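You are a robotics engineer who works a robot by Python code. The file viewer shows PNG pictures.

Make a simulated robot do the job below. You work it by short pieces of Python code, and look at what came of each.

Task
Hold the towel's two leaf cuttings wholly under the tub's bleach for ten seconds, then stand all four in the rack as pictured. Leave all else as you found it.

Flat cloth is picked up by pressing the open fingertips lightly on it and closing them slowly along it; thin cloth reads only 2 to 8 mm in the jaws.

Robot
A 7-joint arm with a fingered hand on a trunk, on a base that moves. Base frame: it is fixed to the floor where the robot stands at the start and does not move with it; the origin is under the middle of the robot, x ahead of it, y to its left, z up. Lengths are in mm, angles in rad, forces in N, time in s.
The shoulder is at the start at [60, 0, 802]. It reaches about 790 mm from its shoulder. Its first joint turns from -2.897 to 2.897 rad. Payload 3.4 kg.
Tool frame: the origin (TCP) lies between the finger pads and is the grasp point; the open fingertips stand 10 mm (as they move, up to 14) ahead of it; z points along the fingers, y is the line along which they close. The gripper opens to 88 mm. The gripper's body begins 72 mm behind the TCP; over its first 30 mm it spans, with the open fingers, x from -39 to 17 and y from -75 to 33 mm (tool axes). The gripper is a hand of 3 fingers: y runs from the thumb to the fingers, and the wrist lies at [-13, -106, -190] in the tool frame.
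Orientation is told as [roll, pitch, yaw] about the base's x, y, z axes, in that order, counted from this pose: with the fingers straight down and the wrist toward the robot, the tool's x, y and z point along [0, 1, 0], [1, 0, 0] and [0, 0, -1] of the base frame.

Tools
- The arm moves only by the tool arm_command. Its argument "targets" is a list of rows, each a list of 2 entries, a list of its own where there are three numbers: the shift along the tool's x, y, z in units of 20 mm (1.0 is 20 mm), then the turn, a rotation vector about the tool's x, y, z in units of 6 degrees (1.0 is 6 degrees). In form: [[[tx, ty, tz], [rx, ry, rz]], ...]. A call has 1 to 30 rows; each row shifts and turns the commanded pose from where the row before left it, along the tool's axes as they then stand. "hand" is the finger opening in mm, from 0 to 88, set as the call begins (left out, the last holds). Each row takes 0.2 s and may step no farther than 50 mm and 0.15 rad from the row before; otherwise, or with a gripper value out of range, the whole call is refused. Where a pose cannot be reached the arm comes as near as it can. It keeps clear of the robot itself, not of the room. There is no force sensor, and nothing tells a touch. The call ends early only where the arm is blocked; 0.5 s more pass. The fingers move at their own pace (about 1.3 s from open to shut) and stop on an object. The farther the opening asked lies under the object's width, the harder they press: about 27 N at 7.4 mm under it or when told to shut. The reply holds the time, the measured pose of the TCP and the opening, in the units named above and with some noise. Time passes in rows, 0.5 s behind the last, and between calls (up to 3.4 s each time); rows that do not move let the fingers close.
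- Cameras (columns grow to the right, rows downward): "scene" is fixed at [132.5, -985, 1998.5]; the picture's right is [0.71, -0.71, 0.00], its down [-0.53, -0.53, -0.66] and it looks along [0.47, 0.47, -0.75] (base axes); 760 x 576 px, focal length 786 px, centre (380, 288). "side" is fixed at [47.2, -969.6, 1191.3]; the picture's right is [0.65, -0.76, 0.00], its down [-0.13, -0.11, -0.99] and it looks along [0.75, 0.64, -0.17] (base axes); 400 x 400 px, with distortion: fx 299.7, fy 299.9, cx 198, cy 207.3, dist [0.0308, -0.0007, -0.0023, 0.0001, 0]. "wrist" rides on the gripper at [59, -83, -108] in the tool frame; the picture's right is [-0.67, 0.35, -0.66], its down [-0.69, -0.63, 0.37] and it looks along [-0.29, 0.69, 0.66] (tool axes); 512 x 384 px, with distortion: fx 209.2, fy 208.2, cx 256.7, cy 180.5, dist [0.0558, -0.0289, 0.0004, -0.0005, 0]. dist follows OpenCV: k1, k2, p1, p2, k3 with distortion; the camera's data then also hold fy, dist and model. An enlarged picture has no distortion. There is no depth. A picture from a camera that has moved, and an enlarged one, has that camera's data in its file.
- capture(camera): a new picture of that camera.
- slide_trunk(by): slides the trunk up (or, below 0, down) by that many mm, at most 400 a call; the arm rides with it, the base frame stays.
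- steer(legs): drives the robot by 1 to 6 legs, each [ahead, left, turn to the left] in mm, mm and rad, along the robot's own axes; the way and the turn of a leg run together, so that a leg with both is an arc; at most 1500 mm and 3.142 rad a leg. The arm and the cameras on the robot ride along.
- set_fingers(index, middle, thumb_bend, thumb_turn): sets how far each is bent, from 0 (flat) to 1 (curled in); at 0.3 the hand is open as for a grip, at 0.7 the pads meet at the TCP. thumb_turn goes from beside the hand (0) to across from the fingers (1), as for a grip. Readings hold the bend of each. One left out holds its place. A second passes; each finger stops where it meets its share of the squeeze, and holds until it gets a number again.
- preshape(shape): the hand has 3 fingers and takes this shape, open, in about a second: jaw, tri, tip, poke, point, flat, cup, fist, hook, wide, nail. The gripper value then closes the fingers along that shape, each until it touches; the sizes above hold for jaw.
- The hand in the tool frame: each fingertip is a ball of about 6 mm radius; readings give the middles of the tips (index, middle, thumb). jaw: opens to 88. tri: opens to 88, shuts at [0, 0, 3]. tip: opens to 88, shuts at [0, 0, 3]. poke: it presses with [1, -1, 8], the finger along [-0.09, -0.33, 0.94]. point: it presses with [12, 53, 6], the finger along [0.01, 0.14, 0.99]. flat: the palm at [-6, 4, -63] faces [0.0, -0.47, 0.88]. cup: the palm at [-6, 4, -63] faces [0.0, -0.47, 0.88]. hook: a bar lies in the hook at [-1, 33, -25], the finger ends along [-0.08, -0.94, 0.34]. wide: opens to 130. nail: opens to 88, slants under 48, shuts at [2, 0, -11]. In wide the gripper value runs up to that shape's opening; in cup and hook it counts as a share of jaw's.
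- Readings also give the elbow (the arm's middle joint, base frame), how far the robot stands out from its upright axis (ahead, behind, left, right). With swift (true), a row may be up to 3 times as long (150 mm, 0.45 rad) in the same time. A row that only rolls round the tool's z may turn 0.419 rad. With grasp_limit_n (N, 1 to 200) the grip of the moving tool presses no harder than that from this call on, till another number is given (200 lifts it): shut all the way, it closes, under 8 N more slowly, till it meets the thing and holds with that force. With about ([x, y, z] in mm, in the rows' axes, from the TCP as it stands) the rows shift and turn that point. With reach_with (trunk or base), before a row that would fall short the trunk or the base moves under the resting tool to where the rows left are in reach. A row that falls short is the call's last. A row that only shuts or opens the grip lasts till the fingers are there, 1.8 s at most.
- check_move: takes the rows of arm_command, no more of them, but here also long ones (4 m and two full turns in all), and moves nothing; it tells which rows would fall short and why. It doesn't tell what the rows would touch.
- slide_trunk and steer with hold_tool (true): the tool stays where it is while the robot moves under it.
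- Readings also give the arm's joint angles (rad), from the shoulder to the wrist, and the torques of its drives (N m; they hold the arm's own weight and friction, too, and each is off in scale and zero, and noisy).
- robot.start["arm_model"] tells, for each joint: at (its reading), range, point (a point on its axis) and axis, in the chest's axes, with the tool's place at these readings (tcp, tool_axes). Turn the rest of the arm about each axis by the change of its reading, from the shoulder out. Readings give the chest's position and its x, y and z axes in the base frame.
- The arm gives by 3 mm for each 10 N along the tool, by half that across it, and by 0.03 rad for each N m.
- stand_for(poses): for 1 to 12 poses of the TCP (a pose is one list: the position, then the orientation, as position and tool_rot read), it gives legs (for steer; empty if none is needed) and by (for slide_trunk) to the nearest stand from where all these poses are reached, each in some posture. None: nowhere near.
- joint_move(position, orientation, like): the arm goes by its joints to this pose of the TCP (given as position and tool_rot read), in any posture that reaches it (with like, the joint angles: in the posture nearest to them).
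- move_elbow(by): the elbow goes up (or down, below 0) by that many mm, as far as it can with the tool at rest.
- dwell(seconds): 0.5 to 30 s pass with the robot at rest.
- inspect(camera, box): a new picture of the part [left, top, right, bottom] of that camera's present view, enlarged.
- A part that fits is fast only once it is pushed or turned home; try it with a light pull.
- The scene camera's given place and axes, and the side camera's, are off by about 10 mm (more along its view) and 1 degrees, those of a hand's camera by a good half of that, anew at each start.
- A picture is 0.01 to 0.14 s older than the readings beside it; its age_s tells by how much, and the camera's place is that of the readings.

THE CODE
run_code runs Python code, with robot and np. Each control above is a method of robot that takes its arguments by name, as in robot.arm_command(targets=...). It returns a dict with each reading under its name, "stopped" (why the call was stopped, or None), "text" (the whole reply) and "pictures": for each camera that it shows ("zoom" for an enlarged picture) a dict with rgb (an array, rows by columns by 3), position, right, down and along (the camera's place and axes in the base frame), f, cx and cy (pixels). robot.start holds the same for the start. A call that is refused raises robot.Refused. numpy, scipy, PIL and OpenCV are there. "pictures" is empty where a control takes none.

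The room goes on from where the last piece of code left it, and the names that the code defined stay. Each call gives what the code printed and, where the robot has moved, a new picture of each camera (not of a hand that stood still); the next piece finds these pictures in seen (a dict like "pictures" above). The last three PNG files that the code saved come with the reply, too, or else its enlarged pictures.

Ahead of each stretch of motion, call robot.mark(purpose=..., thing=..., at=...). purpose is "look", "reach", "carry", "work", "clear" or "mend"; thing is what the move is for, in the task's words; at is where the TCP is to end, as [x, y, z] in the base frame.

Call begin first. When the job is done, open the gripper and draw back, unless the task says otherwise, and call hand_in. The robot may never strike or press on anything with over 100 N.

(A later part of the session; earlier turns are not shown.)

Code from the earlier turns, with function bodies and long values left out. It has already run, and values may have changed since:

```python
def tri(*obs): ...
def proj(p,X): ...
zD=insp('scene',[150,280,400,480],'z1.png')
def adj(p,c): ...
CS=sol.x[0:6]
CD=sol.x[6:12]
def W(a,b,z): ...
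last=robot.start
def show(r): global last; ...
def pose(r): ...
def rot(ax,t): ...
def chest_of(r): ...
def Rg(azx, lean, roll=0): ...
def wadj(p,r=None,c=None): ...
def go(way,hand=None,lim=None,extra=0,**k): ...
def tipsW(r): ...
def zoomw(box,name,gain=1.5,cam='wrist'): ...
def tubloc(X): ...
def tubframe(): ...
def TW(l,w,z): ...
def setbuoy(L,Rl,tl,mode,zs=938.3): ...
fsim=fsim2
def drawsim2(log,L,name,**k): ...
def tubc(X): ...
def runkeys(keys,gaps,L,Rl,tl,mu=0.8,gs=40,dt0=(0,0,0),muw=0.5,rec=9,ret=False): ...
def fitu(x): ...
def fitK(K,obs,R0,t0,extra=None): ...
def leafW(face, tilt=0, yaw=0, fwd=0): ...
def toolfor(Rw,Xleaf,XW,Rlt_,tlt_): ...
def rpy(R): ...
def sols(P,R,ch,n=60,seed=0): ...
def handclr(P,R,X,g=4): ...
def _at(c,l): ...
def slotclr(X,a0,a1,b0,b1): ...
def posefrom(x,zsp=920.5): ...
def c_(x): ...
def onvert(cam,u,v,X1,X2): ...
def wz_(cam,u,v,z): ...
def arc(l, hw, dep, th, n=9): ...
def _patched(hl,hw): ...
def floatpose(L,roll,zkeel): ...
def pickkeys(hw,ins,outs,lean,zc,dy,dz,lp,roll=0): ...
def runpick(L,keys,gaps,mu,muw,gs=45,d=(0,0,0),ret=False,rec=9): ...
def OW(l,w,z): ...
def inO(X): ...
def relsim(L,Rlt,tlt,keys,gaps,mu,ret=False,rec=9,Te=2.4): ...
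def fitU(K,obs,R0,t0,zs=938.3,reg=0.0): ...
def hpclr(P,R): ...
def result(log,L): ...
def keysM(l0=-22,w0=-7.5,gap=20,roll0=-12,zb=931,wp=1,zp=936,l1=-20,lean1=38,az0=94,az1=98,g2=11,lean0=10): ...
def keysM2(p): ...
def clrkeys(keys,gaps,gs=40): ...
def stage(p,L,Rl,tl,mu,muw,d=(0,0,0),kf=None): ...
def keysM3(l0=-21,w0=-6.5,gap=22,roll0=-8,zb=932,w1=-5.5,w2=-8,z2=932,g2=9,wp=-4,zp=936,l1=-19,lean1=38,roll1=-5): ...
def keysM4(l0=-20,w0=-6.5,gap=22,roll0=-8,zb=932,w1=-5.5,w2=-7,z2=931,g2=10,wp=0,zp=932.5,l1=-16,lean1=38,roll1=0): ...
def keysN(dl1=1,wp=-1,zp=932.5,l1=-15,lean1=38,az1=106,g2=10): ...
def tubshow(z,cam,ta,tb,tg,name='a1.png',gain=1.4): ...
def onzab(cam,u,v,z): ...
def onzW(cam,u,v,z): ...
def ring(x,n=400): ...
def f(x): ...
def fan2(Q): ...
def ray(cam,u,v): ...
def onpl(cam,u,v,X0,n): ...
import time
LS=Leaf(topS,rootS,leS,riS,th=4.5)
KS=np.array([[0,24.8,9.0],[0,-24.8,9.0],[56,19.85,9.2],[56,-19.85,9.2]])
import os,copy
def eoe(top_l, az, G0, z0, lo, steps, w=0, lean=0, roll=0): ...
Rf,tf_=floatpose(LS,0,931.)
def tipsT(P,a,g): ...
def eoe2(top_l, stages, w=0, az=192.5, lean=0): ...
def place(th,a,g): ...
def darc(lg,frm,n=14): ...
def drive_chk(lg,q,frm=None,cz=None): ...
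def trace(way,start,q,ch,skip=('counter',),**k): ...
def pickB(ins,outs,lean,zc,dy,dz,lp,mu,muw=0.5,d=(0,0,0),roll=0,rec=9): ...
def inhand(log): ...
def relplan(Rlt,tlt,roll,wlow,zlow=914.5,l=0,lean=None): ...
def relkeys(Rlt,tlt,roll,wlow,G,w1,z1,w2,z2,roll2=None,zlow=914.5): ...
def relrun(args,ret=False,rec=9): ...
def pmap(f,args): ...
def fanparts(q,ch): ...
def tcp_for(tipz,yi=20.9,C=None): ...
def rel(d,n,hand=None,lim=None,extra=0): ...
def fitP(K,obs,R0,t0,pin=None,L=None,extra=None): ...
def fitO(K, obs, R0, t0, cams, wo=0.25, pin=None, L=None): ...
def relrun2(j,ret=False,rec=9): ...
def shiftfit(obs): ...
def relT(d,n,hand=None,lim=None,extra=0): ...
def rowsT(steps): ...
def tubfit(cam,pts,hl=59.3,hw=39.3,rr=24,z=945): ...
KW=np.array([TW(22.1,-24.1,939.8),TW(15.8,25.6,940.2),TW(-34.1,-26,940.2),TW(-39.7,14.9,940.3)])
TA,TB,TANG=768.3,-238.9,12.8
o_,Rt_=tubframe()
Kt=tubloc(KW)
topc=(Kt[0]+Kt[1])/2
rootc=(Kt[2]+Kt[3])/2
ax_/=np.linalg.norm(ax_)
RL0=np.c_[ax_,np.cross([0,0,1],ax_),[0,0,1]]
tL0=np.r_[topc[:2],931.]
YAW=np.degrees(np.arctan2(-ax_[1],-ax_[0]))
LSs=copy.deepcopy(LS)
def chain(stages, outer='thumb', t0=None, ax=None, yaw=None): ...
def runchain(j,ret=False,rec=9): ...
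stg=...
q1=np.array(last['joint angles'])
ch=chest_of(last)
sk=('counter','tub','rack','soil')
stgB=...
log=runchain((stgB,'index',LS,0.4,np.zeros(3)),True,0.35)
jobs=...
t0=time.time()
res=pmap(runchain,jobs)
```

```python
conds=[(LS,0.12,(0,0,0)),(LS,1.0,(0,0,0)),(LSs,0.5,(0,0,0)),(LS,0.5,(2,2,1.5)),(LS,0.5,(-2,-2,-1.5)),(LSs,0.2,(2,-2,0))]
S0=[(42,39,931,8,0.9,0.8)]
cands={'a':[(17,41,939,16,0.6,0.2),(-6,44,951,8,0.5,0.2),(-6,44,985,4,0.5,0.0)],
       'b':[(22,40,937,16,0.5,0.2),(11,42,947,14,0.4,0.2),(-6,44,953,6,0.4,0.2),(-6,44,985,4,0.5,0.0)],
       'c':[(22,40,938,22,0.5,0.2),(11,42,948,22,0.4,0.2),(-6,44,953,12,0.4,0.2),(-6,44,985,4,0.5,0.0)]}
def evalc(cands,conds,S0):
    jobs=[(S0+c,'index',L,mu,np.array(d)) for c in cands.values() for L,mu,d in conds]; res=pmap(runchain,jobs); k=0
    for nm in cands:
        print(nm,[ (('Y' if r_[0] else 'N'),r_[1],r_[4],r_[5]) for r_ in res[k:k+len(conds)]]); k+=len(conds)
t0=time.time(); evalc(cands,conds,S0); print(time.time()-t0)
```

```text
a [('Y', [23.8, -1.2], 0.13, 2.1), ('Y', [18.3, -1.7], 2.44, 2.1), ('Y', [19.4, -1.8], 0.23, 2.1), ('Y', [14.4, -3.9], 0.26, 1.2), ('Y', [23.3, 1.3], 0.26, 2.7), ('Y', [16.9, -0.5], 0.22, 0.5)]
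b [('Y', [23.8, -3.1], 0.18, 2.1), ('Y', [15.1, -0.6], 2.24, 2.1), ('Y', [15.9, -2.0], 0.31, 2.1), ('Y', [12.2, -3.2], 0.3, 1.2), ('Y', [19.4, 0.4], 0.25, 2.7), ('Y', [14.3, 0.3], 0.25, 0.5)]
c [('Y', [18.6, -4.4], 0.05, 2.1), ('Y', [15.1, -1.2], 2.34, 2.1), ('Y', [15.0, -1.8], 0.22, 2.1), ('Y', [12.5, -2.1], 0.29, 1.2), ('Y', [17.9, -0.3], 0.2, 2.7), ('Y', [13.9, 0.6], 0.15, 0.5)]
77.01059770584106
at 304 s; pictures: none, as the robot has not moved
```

```python
conds=[(LS,0.12,(0,0,0)),(LS,1.0,(0,0,0)),(LSs,0.9,(0,0,0)),(LS,0.6,(2,2,1.5)),(LS,0.8,(-2,-2,-1.5)),(LSs,0.2,(2,-2,0))]
cands={'d':[(22,36,938,22,0.5,0.2),(11,36,948,22,0.4,0.2),(-6,36,953,12,0.4,0.2),(-6,36,985,4,0.5,0.0)],
       'e':[(22,35,936,20,0.5,0.2),(11,34,946,20,0.4,0.2),(-6,33,952,10,0.4,0.2),(-6,33,985,4,0.5,0.0)],
       'f':[(20,34,937,20,0.5,0.2),(-6,32,949,14,0.4,0.3),(-6,32,985,4,0.5,0.0)]}
t0=time.time(); evalc(cands,conds,S0); print(time.time()-t0)
```

```text
d [('Y', [10.9, -1.8], 0.1, 2.1), ('Y', [11.7, -0.8], 0.57, 2.1), ('Y', [10.4, -1.3], 0.64, 2.1), ('Y', [8.7, -3.1], 0.22, 1.2), ('Y', [14.1, 1.7], 0.4, 2.7), ('Y', [8.7, -0.2], 0.14, 0.5)]
e [('Y', [9.7, -4.7], 0.11, 2.1), ('Y', [10.8, -0.2], 0.28, 2.1), ('Y', [10.8, -0.5], 0.36, 2.1), ('Y', [8.1, -2.4], 0.21, 1.2), ('Y', [14.3, 1.9], 0.3, 2.7), ('Y', [7.2, -0.6], 0.2, 0.5)]
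f [('Y', [9.3, -0.0], 0.21, 2.1), ('Y', [11.3, -0.2], 0.22, 2.1), ('Y', [8.4, -0.3], 0.45, 2.1), ('Y', [7.2, -2.2], 0.17, 1.2), ('Y', [14.7, 1.9], 0.29, 2.7), ('Y', [9.2, 2.7], 0.16, 0.5)]
70.92498636245728
at 304 s; pictures: none, as the robot has not moved
```

```python
AZE=TANG+YAW+180
def poseE(g,l,z,ro,w=0):
    a=(AZE,0,ro); th_,in_=tipsT(np.zeros(3),a,max(g,4.5)); Pt=np.r_[(tL0+ax_*l+np.cross([0,0,1],ax_)*w)[:2],z]-th_; return TW(*Pt),Rg(*a)
PE,RE=poseE(14,40,949,1)
robot.mark(purpose='work',thing='square leaf cutting, held under the bleach',at=[float(x) for x in poseE(14,40,931,1)[0]])
way=[(TW(-10,5,975),Rg(141,-8,-4)),(PE,RE)]
q2=trace(way,pose(last),np.array(last['joint angles']),chest_of(last),skip=sk,w=0.13)
r=go(way,hand=14,w=0.13)
print(tubloc(tipsW(last)).round(1))
zs12=zoomw([252,178,318,234],'z2.png',1.3,cam='scene'); cs12=adj(zs12,CS)
zd12=zoomw([112,200,152,235],'z3.png',1.4,cam='side'); cd12=adj(zd12,CD)
zw12=zoomw([130,100,330,300],'z1.png',1.5); cw12=wadj(zw12)
print([[proj(c,x).round().tolist() for x in tipsW(last)[[0,2]]] for c in (cs12,cd12,cw12)]); print([proj(cw12,x).round().tolist() for x in KW])
```

```text
16 rows (50, 'scoop', 22) err 0.1 margin 0.18 [2.59, -0.97, 2.07, 1.37, 1.23, 1.8, -2.49] elbow [548.0, -192.0, 1205.0]
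{'t': 307.4, 'stopped': None, 'position': [810.7, 0.9, 951.0], 'tool_rot': [0.009, 0.016, 2.21], 'finger_gap': 13.0, 'joint angles': [2.595, -0.967, 2.08, 1.354, 1.222, 1.805, -2.484], 'robot x, y, heading': [349.8, -176.6, 0.271], 'stands out': [597.0, 260.0, 271.0, 255.0], 'trunk travel left (down, up)': [-544.0, 46.0]} ab [ 772.6 -245.6  951. ] elbow [ 547.1 -196.9 1204.8]
miss [ 1.5  0.3 -0.3] [-0.2  0.5 -0. ] tips [[0.5, 12.7, 3.3], [-7.2, -3.3, -40.1], [-0.5, -12.4, 2.8]] [0.63, 0.93, 0.65, 1.0]
[[  5.   -0.8 947.5]
 [ -9.3 -10.5 991.1]
 [-19.8  -4.5 948.4]]
[[[327.0, 263.0], [453.0, 268.0]], [[388.0, 363.0], [511.0, 360.0]], [[615.0, 386.0], [574.0, 480.0]]]
[[684.0, 418.0], [537.0, 273.0], [581.0, 618.0], [417.0, 486.0]]
at 307 s; pictures: scene, wrist, side, z2.png, z3.png, z1.png
```

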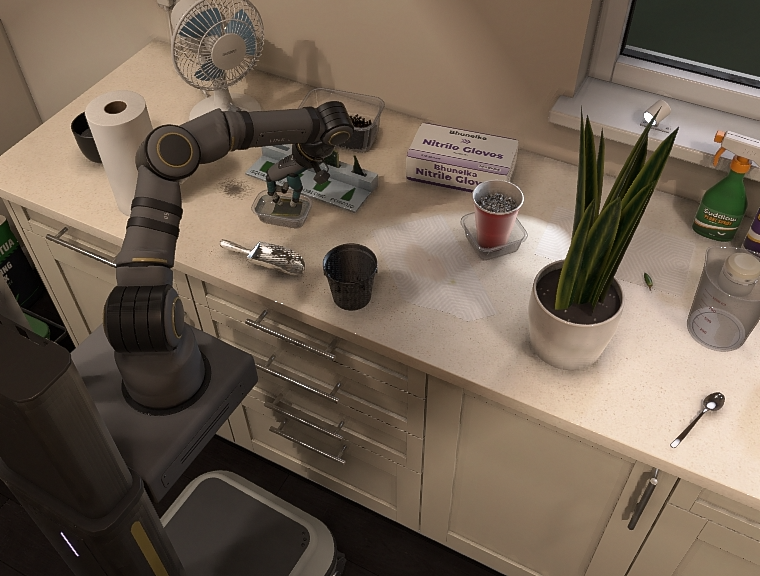

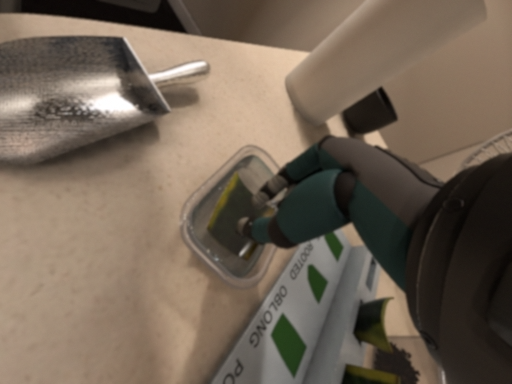

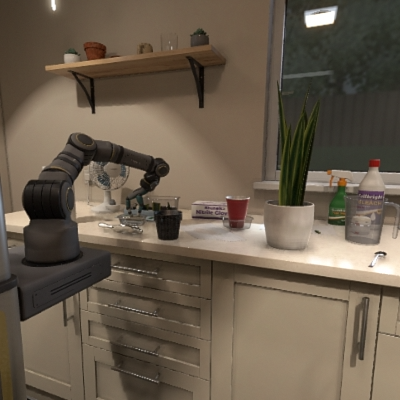

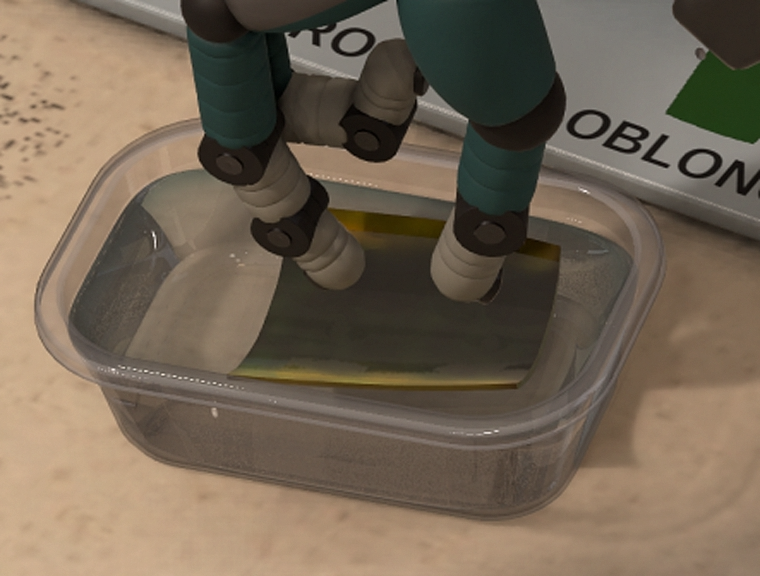

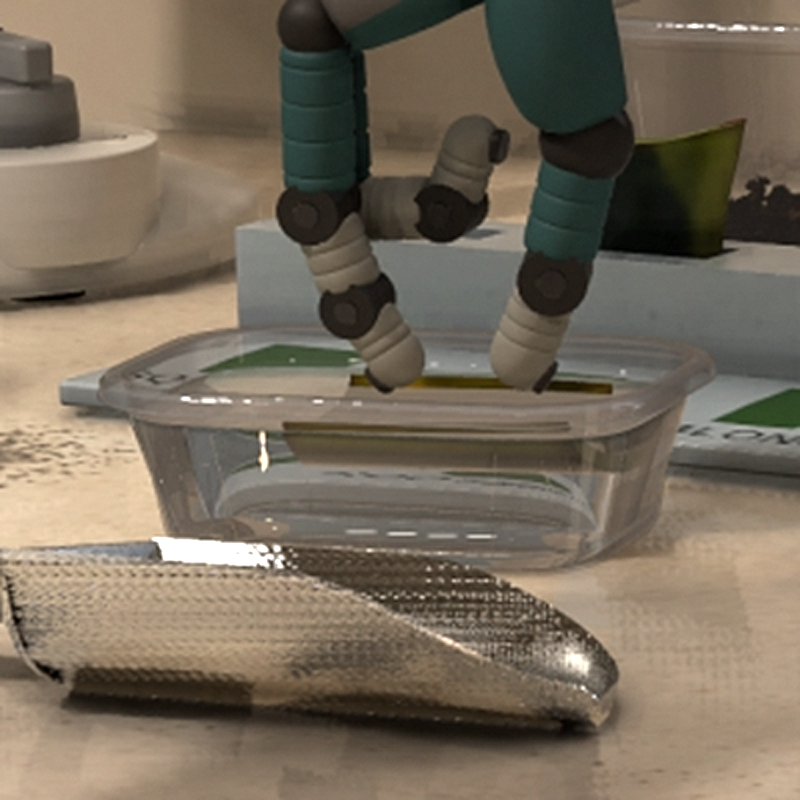

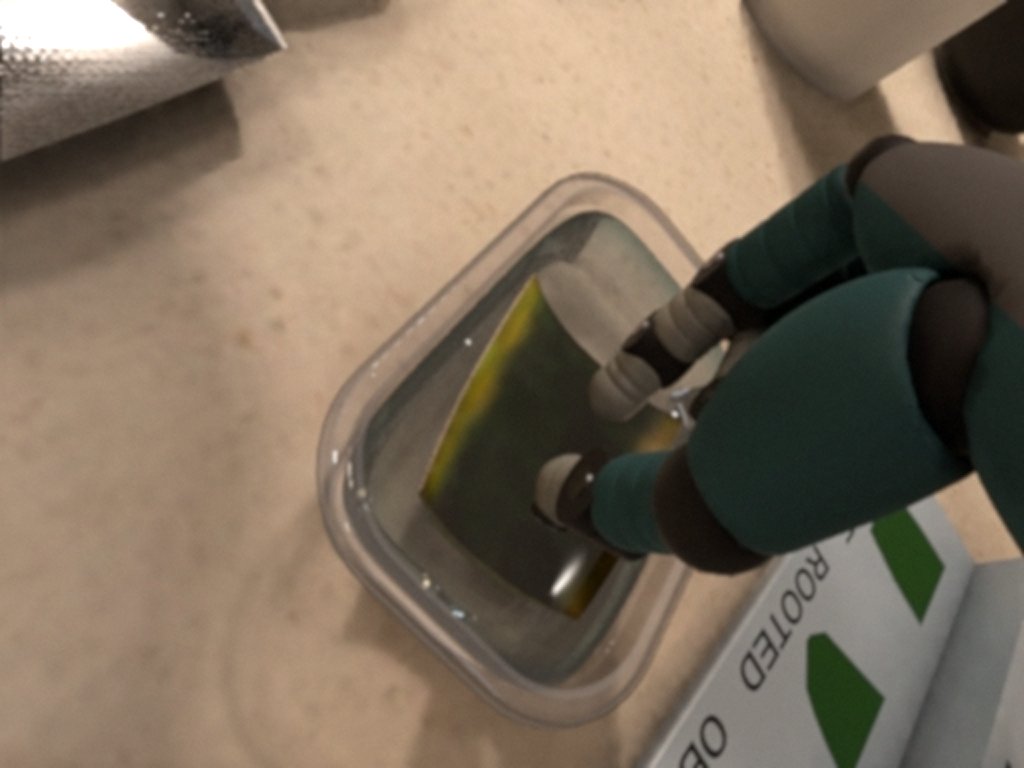

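```python
for nm,o in (('index',[(cs12,337,263),(cd12,398,361),(cw12,616,392)]),('thumb',[(cs12,460,273),(cd12,519,361),(cw12,563,485)])):
    for oo in (o[:2],o):
        X,e=tri(*oo); Xt=tubloc(X[None])[0]; print(nm,Xt.round(1),'leaf',(RL0.T@(Xt-tL0)).round(1),e)
```

```text
index [  2.8  -0.9 947.9] leaf [16.7  0.9 16.9] [0.0, 0.0]
index [  3.2  -1.4 947.9] leaf [16.4  1.4 16.9] [0.4, 0.1, 0.5]
thumb [-21.8  -3.7 948.4] leaf [41.4  1.  17.4] [0.2, 0.2]
thumb [-22.1  -3.3 948.5] leaf [41.6  0.6 17.5] [0.4, 0.1, 0.3]
at 307 s; pictures: none, as the robot has not moved
```

```python
r=show(robot.arm_command(targets=rowsT([(1.0,0.7,-3.0),(0.5,0,-2.5)]+[(0,0,-2.4)]*5))); tA=last['t']
print(tubloc(tipsW(last)).round(1))
def look3(tag=''):
    global zS,zD,zW,cS,cD,cW
    zS=zoomw([252,178,318,234],'z2.png',1.3,cam='scene'); cS=adj(zS,CS)
    zD=zoomw([114,203,152,233],'z3.png',1.4,cam='side'); cD=adj(zD,CD)
    zW=zoomw([150,120,330,300],'z1.png',1.5); cW=wadj(zW)
look3()
```

```text
{'t': 309.4, 'stopped': None, 'position': [808.8, -0.2, 933.8], 'tool_rot': [0.009, 0.016, 2.21], 'finger_gap': 13.0, 'joint angles': [2.587, -0.99, 2.093, 1.386, 1.232, 1.772, -2.513], 'robot x, y, heading': [349.8, -176.6, 0.271], 'stands out': [595.0, 260.0, 271.0, 255.0], 'trunk travel left (down, up)': [-544.0, 46.0]} ab [ 770.5 -246.1  933.8] elbow [ 551.5 -190.8 1197.7]
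[[  5.    1.4 930.3]
 [ -9.3  -8.3 973.9]
 [-19.8  -2.3 931.2]]
at 310 s; pictures: scene, wrist, side, z2.png, z3.png, z1.png
```

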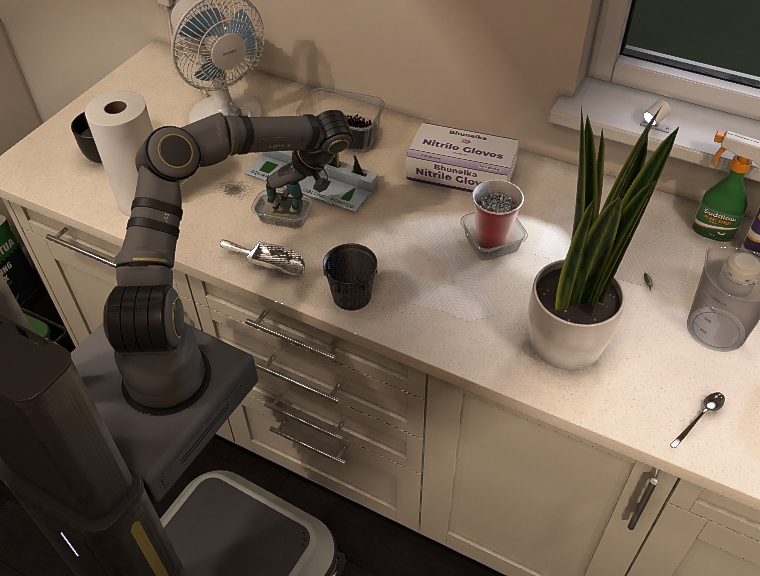

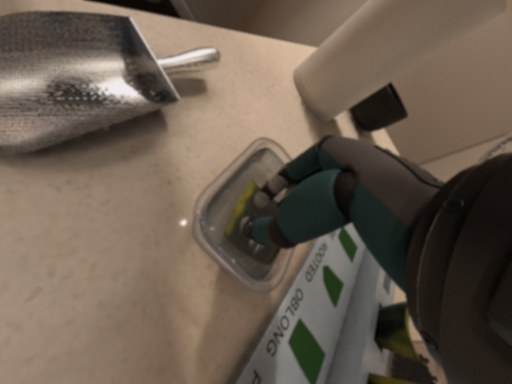

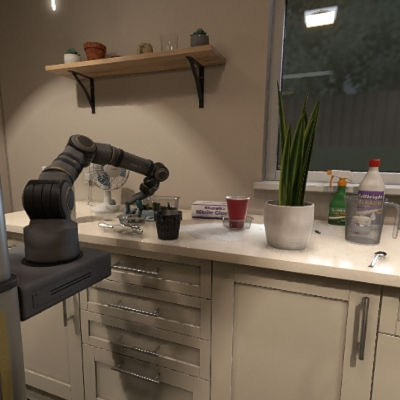

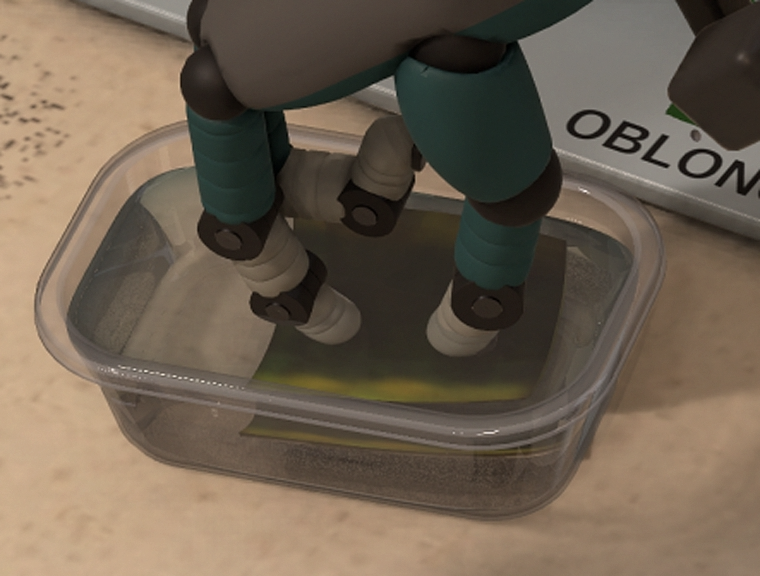

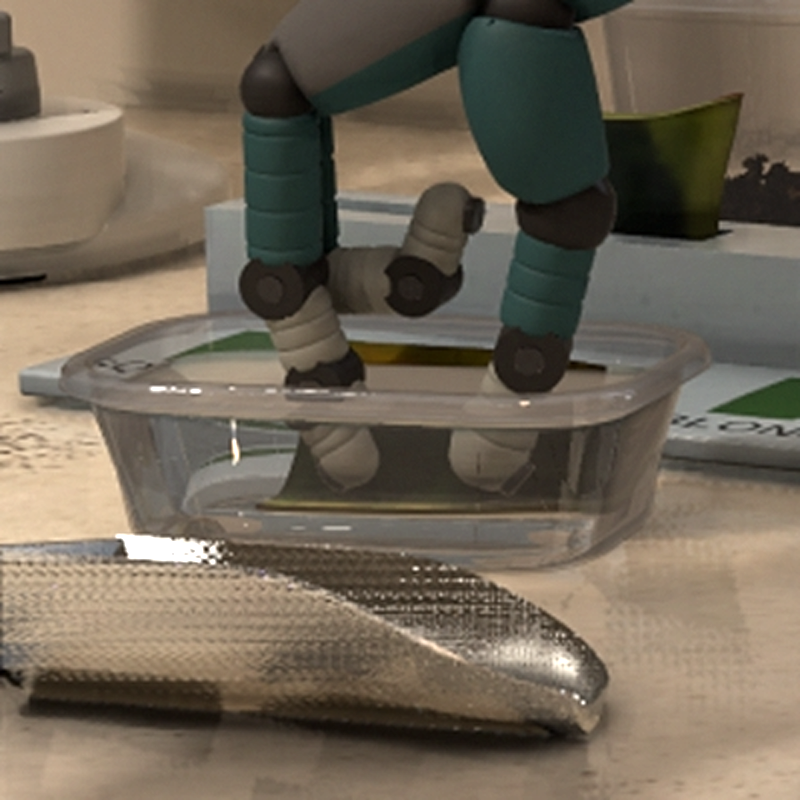

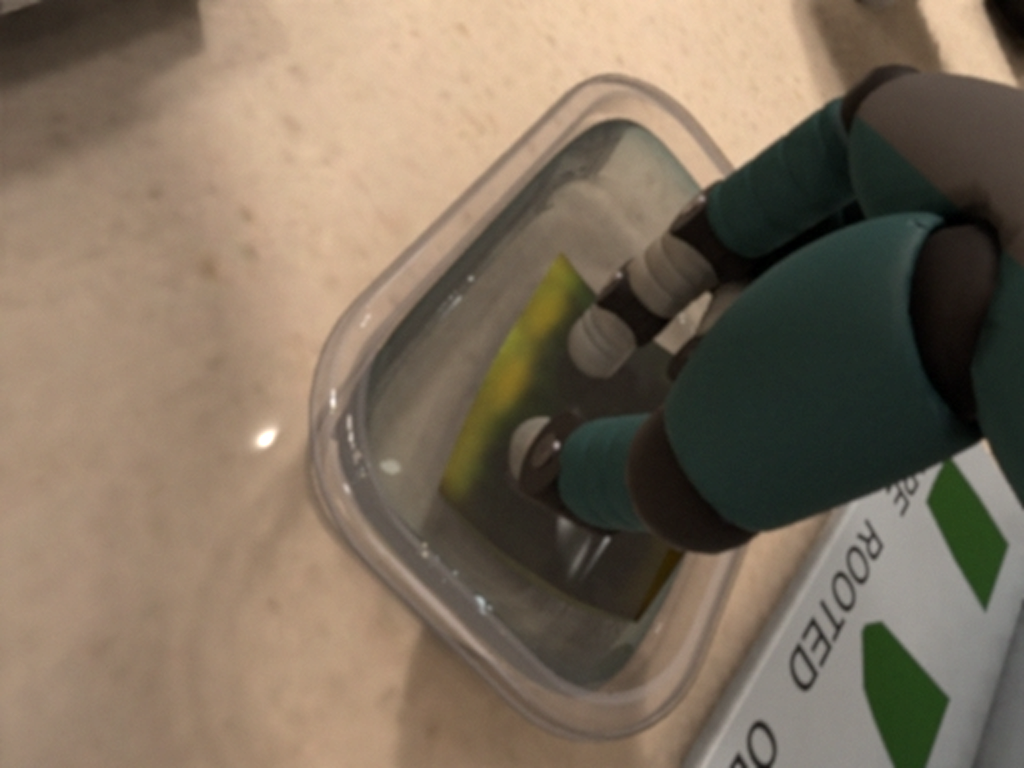

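```python
def toW(Rl,tl): return Rt_@Rl,o_+Rt_@tl
def fromW(Rw,tw): return Rt_.T@Rw,Rt_.T@(tw-o_)
def rep(Rw,tw):
    Rl,tl=fromW(Rw,tw); print('corners',(KS@Rl.T+tl).round(1).tolist(),'n',Rl[:,2].round(2),'l',Rl[:,0].round(2))
    tp=tubloc(tipsW(last))[[0,2]]+OFFT; print('tips tub',tp.round(1).tolist(),'leaf',((tp-tl)@Rl).round(1).tolist()); return Rl,tl
OFFT=np.array([-2.0,0.3,0.3])
R0_,t0_=toW(rot([1,0,0],np.radians(-20))@RL0,tL0-[0,0,8])
obs=[(2,cS,566,240,1),(3,cS,531,396,1),(2,cD,606,367,1),(1,cW,561,254,1),(3,cW,441,488,1),(2,cW,638,619,1)]
Rw,tw_,res=fitU(KS,obs,R0_,t0_); print(res); Rl1,tl1=rep(Rw,tw_)
print(proj(cD,Rw@KS[0]+tw_),proj(cS,Rw@KS[0]+tw_))
```

```text
[ 0.4  0.8  1.  -1.4  1.1  0.   0.1 -0.2 -0.3 -0.3 -0.4 -0.2  0.2 -1.  -0.4  1.  -0.4 -0.1  0.  -0.  -0. ]
corners [[22.3, -28.7, 941.6], [18.9, 16.9, 922.3], [-33.9, -28.1, 940.2], [-36.6, 8.3, 924.8]] n [-0.   0.4  0.9] l [-1.  -0.1  0. ]
tips tub [[3.0, 1.7, 930.6], [-21.8, -2.0, 931.5]] leaf [[17.0, -8.7, 11.1], [42.0, -6.7, 11.0]]
[336.8 349.5] [296.1 178.7]
at 310 s; pictures: none, as the robot has not moved
```

```python
r=show(robot.arm_command(targets=rowsT([(0,1.2,-1.5),(0,1.2,-1.8),(0,1.0,-1.6),(0,0.6,-1.4)])+[[[0,0,0],[0,0,0]]])); tA=last['t']
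print(tubloc(tipsW(last)).round(1)); look3()
```

```text
{'t': 311.8, 'stopped': None, 'position': [804.9, -0.9, 926.2], 'tool_rot': [0.009, 0.018, 2.21], 'finger_gap': 13.0, 'joint angles': [2.576, -0.988, 2.093, 1.415, 1.232, 1.759, -2.531], 'robot x, y, heading': [349.8, -176.6, 0.271], 'stands out': [591.0, 260.0, 271.0, 255.0], 'trunk travel left (down, up)': [-544.0, 46.0]} ab [ 766.5 -245.6  926.2] elbow [ 552.1 -189.5 1199. ]
[[  6.4   5.1 922.7]
 [ -7.9  -4.6 966.3]
 [-18.4   1.4 923.6]]
at 312 s; pictures: scene, wrist, side, z2.png, z3.png, z1.png
```

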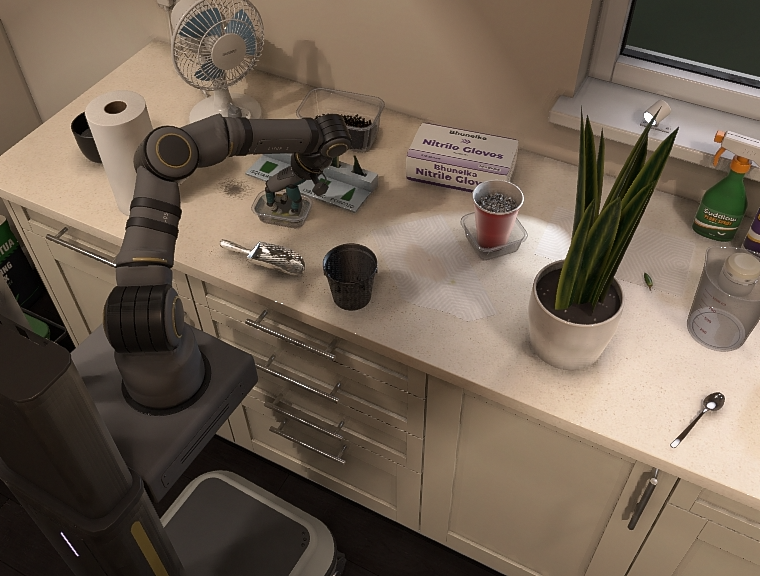

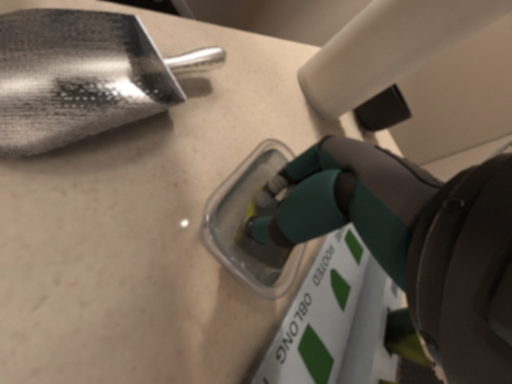

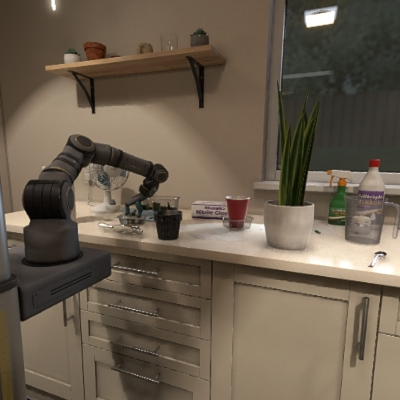

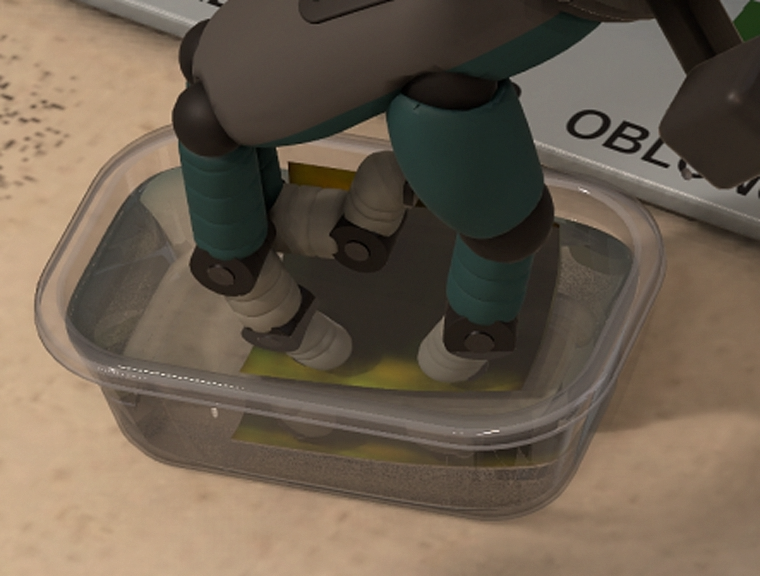

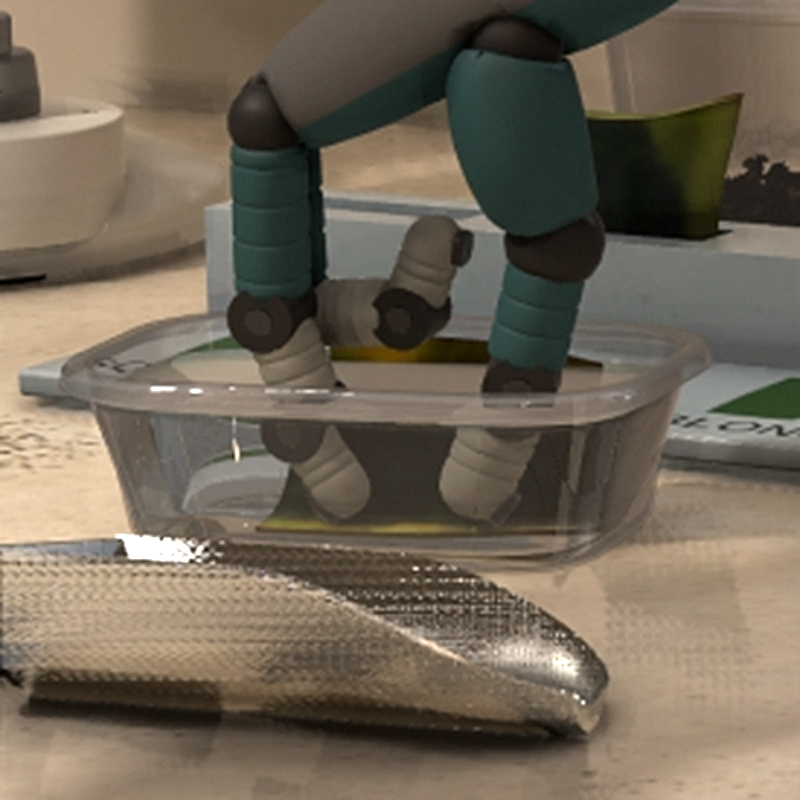

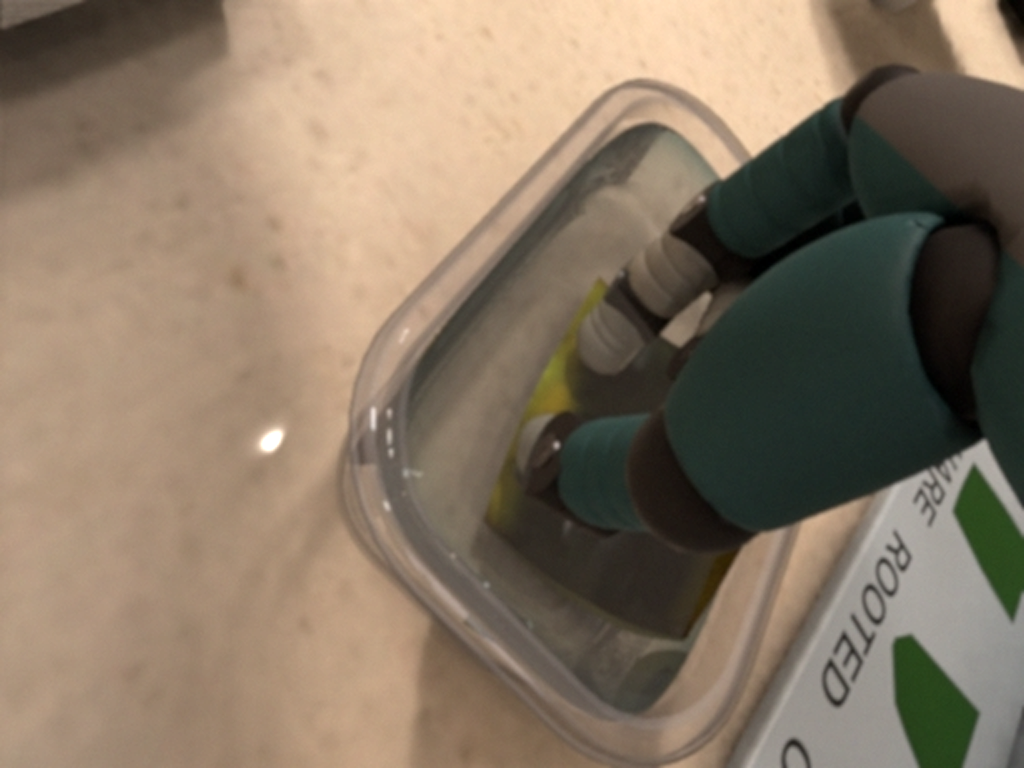

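```python
obs=[(0,cS,288,162,1),(2,cS,559,223,1),(3,cS,524,391,1),(1,cS,240,372,.7),(2,cD,603,365,1),(1,cW,602,278,1),(3,cW,486,519,1),(2,cW,684,637,1)]
Rw,tw_,res=fitU(KS,obs,Rw,tw_); print(res); Rl1,tl1=rep(Rw,tw_)
Xb=(LS.D-np.c_[np.zeros((len(LS.D),2)),LS.tD/2])@Rl1.T+tl1; print('lowest',Xb[Xb[:,2].argmin()].round(1))
for g in (8,10):
  for w in (-6,-3,0):
    for lean,ro in ((0,0),(0,4),(-15,0)):
        Rt_l=Rt_.T@Rg(TANG+90+4,lean,ro); S=fsim(g,g); c=np.array([-5,w,928.5]); d=tubc(c+S[:,:3]@Rt_l.T)-S[:,3]; print(g,w,lean,ro,d[3:24].min().round(1),d[27:47].min().round(1),end=' | ')
    print()
```

```text
[ 0.1  0.   0.1 -0.2 -0.1 -0.3 -0.7  0.6  0.  -0.4  0.1 -0.1 -0.2  0.2  0.3  0.  -0.2 -0.1  0.3 -0.5 -0.2  1.  -0.   0.3  0.  -0.  -0. ]
corners [[23.8, -29.6, 945.0], [21.5, 11.6, 917.5], [-32.3, -29.6, 940.8], [-34.1, 3.4, 918.8]] n [-0.1  0.6  0.8] l [-1.  -0.1 -0. ]
tips tub [[4.4, 5.4, 923.0], [-20.4, 1.7, 923.9]] leaf [[17.4, -17.4, 11.3], [42.4, -15.0, 11.6]]
lowest [ -4.7   8.6 915.7]
8 -6 0 0 11.0 1.9 | 8 -6 0 4 12.8 -0.1 | 8 -6 -15 0 10.4 1.4 | 
8 -3 0 0 8.1 4.5 | 8 -3 0 4 9.9 2.3 | 8 -3 -15 0 7.5 4.0 | 
8 0 0 0 5.2 7.1 | 8 0 0 4 6.9 4.9 | 8 0 -15 0 4.6 6.6 | 
10 -6 0 0 10.0 1.1 | 10 -6 0 4 11.8 -0.9 | 10 -6 -15 0 9.5 0.7 | 
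10 -3 0 0 7.1 3.8 | 10 -3 0 4 8.8 1.6 | 10 -3 -15 0 6.6 3.2 | 
10 0 0 0 4.3 6.3 | 10 0 0 4 5.9 4.1 | 10 0 -15 0 3.7 5.8 |
at 312 s; pictures: none, as the robot has not moved
```

```python
robot.mark(purpose='mend',thing='square leaf cutting, held under the bleach',at=[float(x) for x in TW(-1,-3,929)])
P,R=pose(last); Pt=tubloc(P[None])[0]
way=[(TW(Pt[0]+1,Pt[1]-3,944),Rg(188,0,0)),(TW(-2,-3,953),Rg(150,0,0)),(TW(0,-3,953),Rg(106,0,0))]
q2=trace(way,pose(last),np.array(last['joint angles']),chest_of(last),skip=sk,w=0.135,v=10)
r=go(way,hand=9,w=0.135,v=10); print(tubloc(tipsW(last)).round(1)); look3()
```

```text
14 rows (55, 'scoop', 22) err 0.0 margin 0.26 [1.87, -0.8, 1.65, 2.12, 1.6, 0.88, -1.36] elbow [432.0, -112.0, 1251.0]
{'t': 315.0, 'stopped': None, 'position': [806.9, 6.6, 954.6], 'tool_rot': [0.0, -0.002, 0.588], 'finger_gap': 8.6, 'joint angles': [1.861, -0.803, 1.632, 2.124, 1.606, 0.897, -1.367], 'robot x, y, heading': [349.8, -176.6, 0.271], 'stands out': [528.0, 260.0, 271.0, 255.0], 'trunk travel left (down, up)': [-544.0, 46.0]} ab [ 770.7 -239.   954.6] elbow [ 430.3 -110.  1250.8]
miss [-0.5 -0.8  1.6] [ 0.1 -0.1 -0. ] tips [[0.8, 10.1, 3.9], [-7.2, -3.3, -40.1], [0.5, -11.5, 2.6]] [0.65, 0.93, 0.66, 1.0]
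[[  0.7 -12.4 950.7]
 [ -8.    0.7 994.7]
 [ -0.8   9.2 952. ]]
at 315 s; pictures: scene, wrist, side, z2.png, z3.png, z1.png
```

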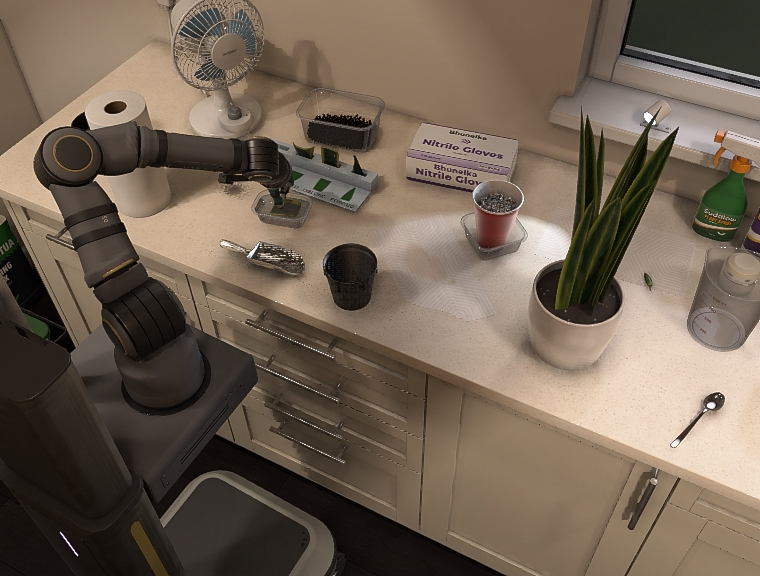

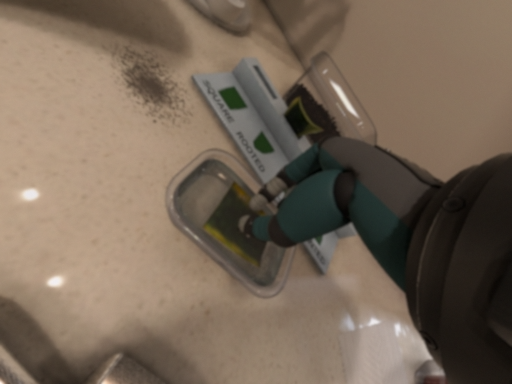

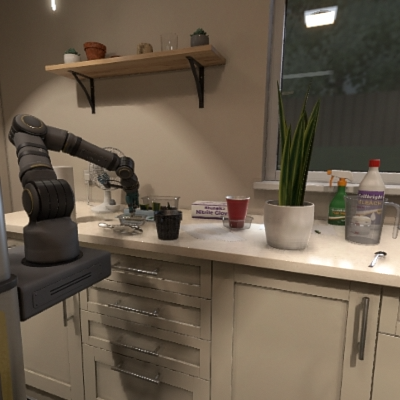

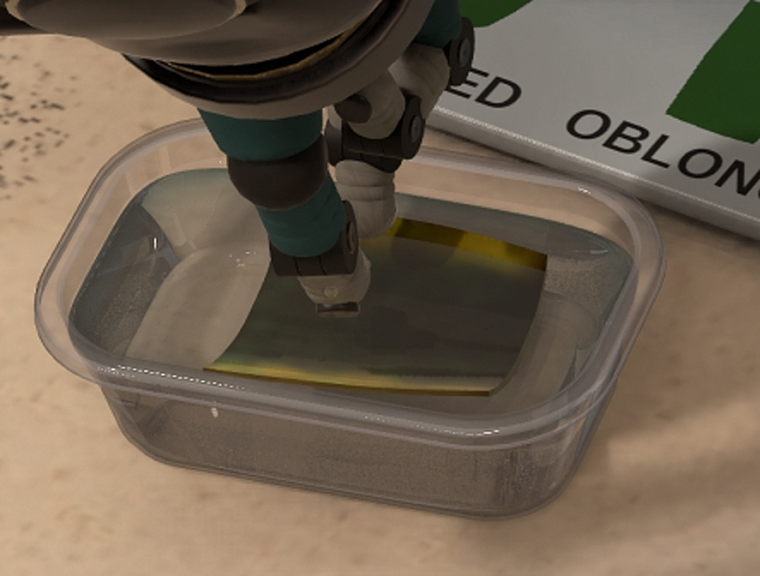

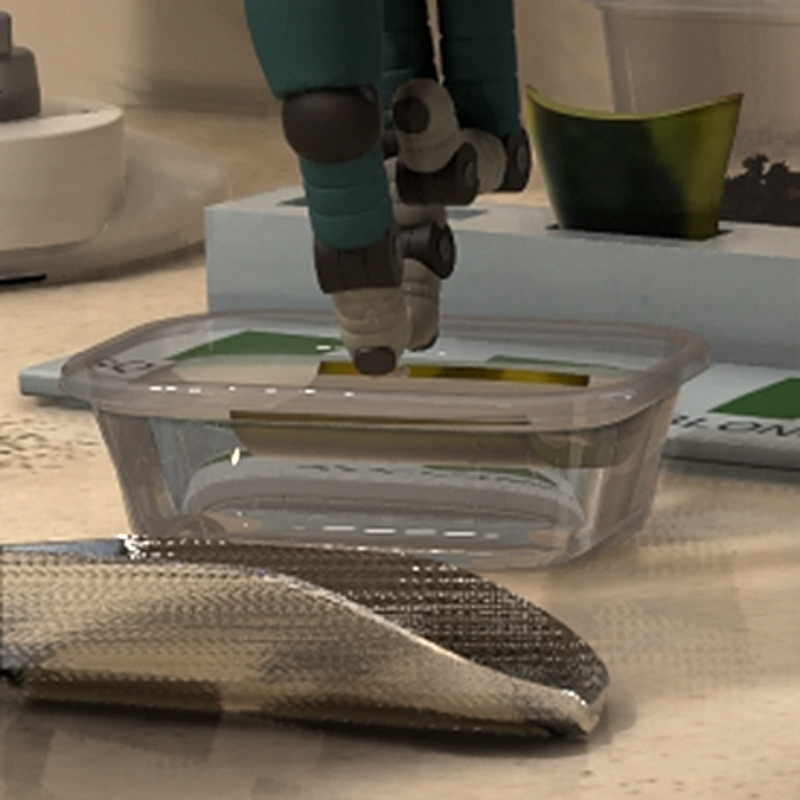

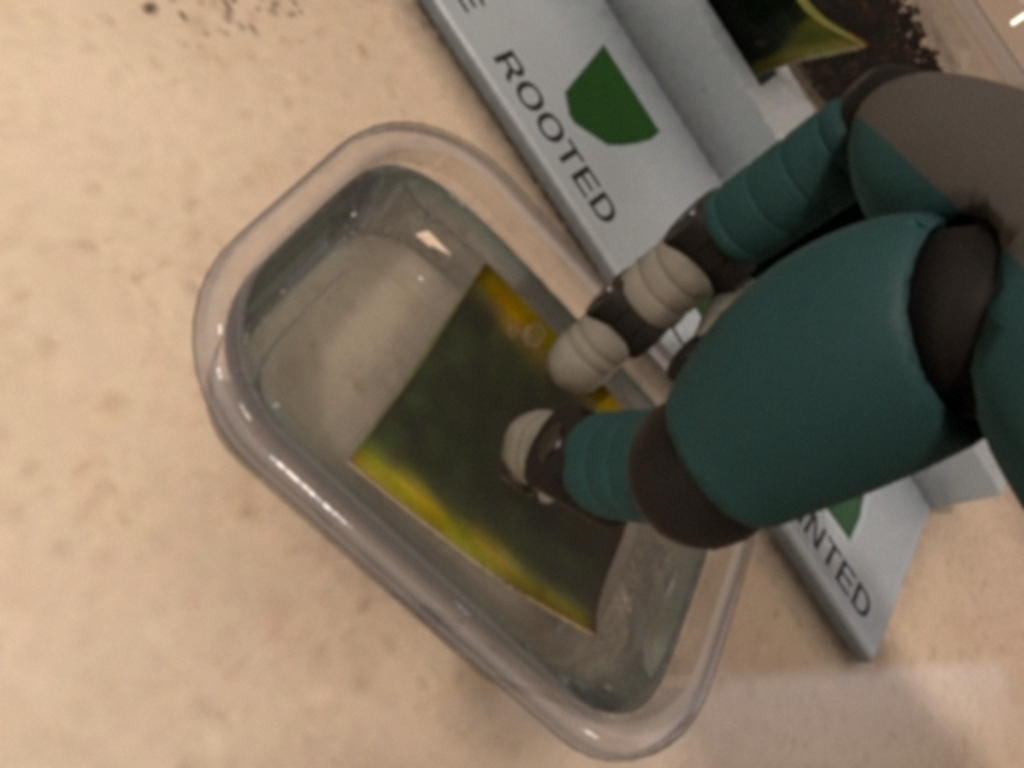

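```python
obs=[(2,cS,546,255,1),(3,cS,490,394,1),(1,cS,202,369,1),(0,cD,319,363,1),(2,cD,588,375,1),(1,cD,231,411,1),(0,cW,487,264,.7),(1,cW,350,461,.7),(3,cW,594,633,.7)]
Rw,tw_,res=fitU(KS,obs,*toW(RL0,tL0)); print(res); Rl2,tl2=rep(Rw,tw_)
for nm,o in (('index',[(cS,366,210),(cD,411,323),(cW,583,362)]),('thumb',[(cS,337,285),(cD,373,345),(cW,532,444)])):
    X,e=tri(*o); Xt=tubloc(X[None])[0]; print(nm,Xt.round(1),'leaf',(Rl2.T@(Xt-tl2)).round(1),e)
```

```text
[-0.1 -0.1 -0.2 -0.   0.3  0.2  0.2 -0.2 -0.1  0.1 -0.   0.3 -0.   0.  -0.1 -0.1 -0.  -0.2 -0.2  0.2 -0.1  0.1  0.1  0.   0.1 -0.2  0.2  0.   0.  -0. ]
corners [[23.6, -23.1, 940.2], [21.2, 26.5, 940.1], [-32.6, -20.9, 940.1], [-34.5, 18.8, 940.1]] n [-0.  0.  1.] l [-1.  -0.1 -0. ]
tips tub [[-1.3, -12.1, 951.0], [-2.8, 9.5, 952.3]] leaf [[24.3, 12.6, 19.9], [24.7, -9.0, 21.2]]
index [  0.4 -13.3 951.3] leaf [22.6 13.9 20.2] [0.5, 0.6, 0.7]
thumb [ -0.1   7.1 950.2] leaf [22.1 -6.4 19.1] [0.3, 0.3, 0.2]
at 315 s; pictures: none, as the robot has not moved
```

```python
robot.mark(purpose='work',thing='square leaf cutting, held under the bleach',at=[float(x) for x in TW(-1,1,929.5)])
r=show(robot.arm_command(targets=rowsT([(-0.7,1.5,-3.5),(-0.6,0.8,-3.5),(0,0,-2.5)]+[(0,0,-2.4)]*6)+[[[0,0,0],[0,0,0]]])); tA=last['t']
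print(tubloc(tipsW(last)).round(1)); look3()
```

```text
{'t': 317.2, 'stopped': None, 'position': [804.4, 5.6, 930.2], 'tool_rot': [0.0, -0.002, 0.59], 'finger_gap': 8.6, 'joint angles': [1.908, -0.819, 1.712, 2.15, 1.693, 0.867, -1.45], 'robot x, y, heading': [349.8, -176.6, 0.271], 'stands out': [527.0, 260.0, 271.0, 255.0], 'trunk travel left (down, up)': [-544.0, 46.0]} ab [ 768.  -239.2  930.2] elbow [ 438.2 -109.4 1244.6]
[[  1.1  -9.7 926.3]
 [ -7.6   3.3 970.3]
 [ -0.4  11.8 927.6]]
at 317 s; pictures: scene, wrist, side, z2.png, z3.png, z1.png
```

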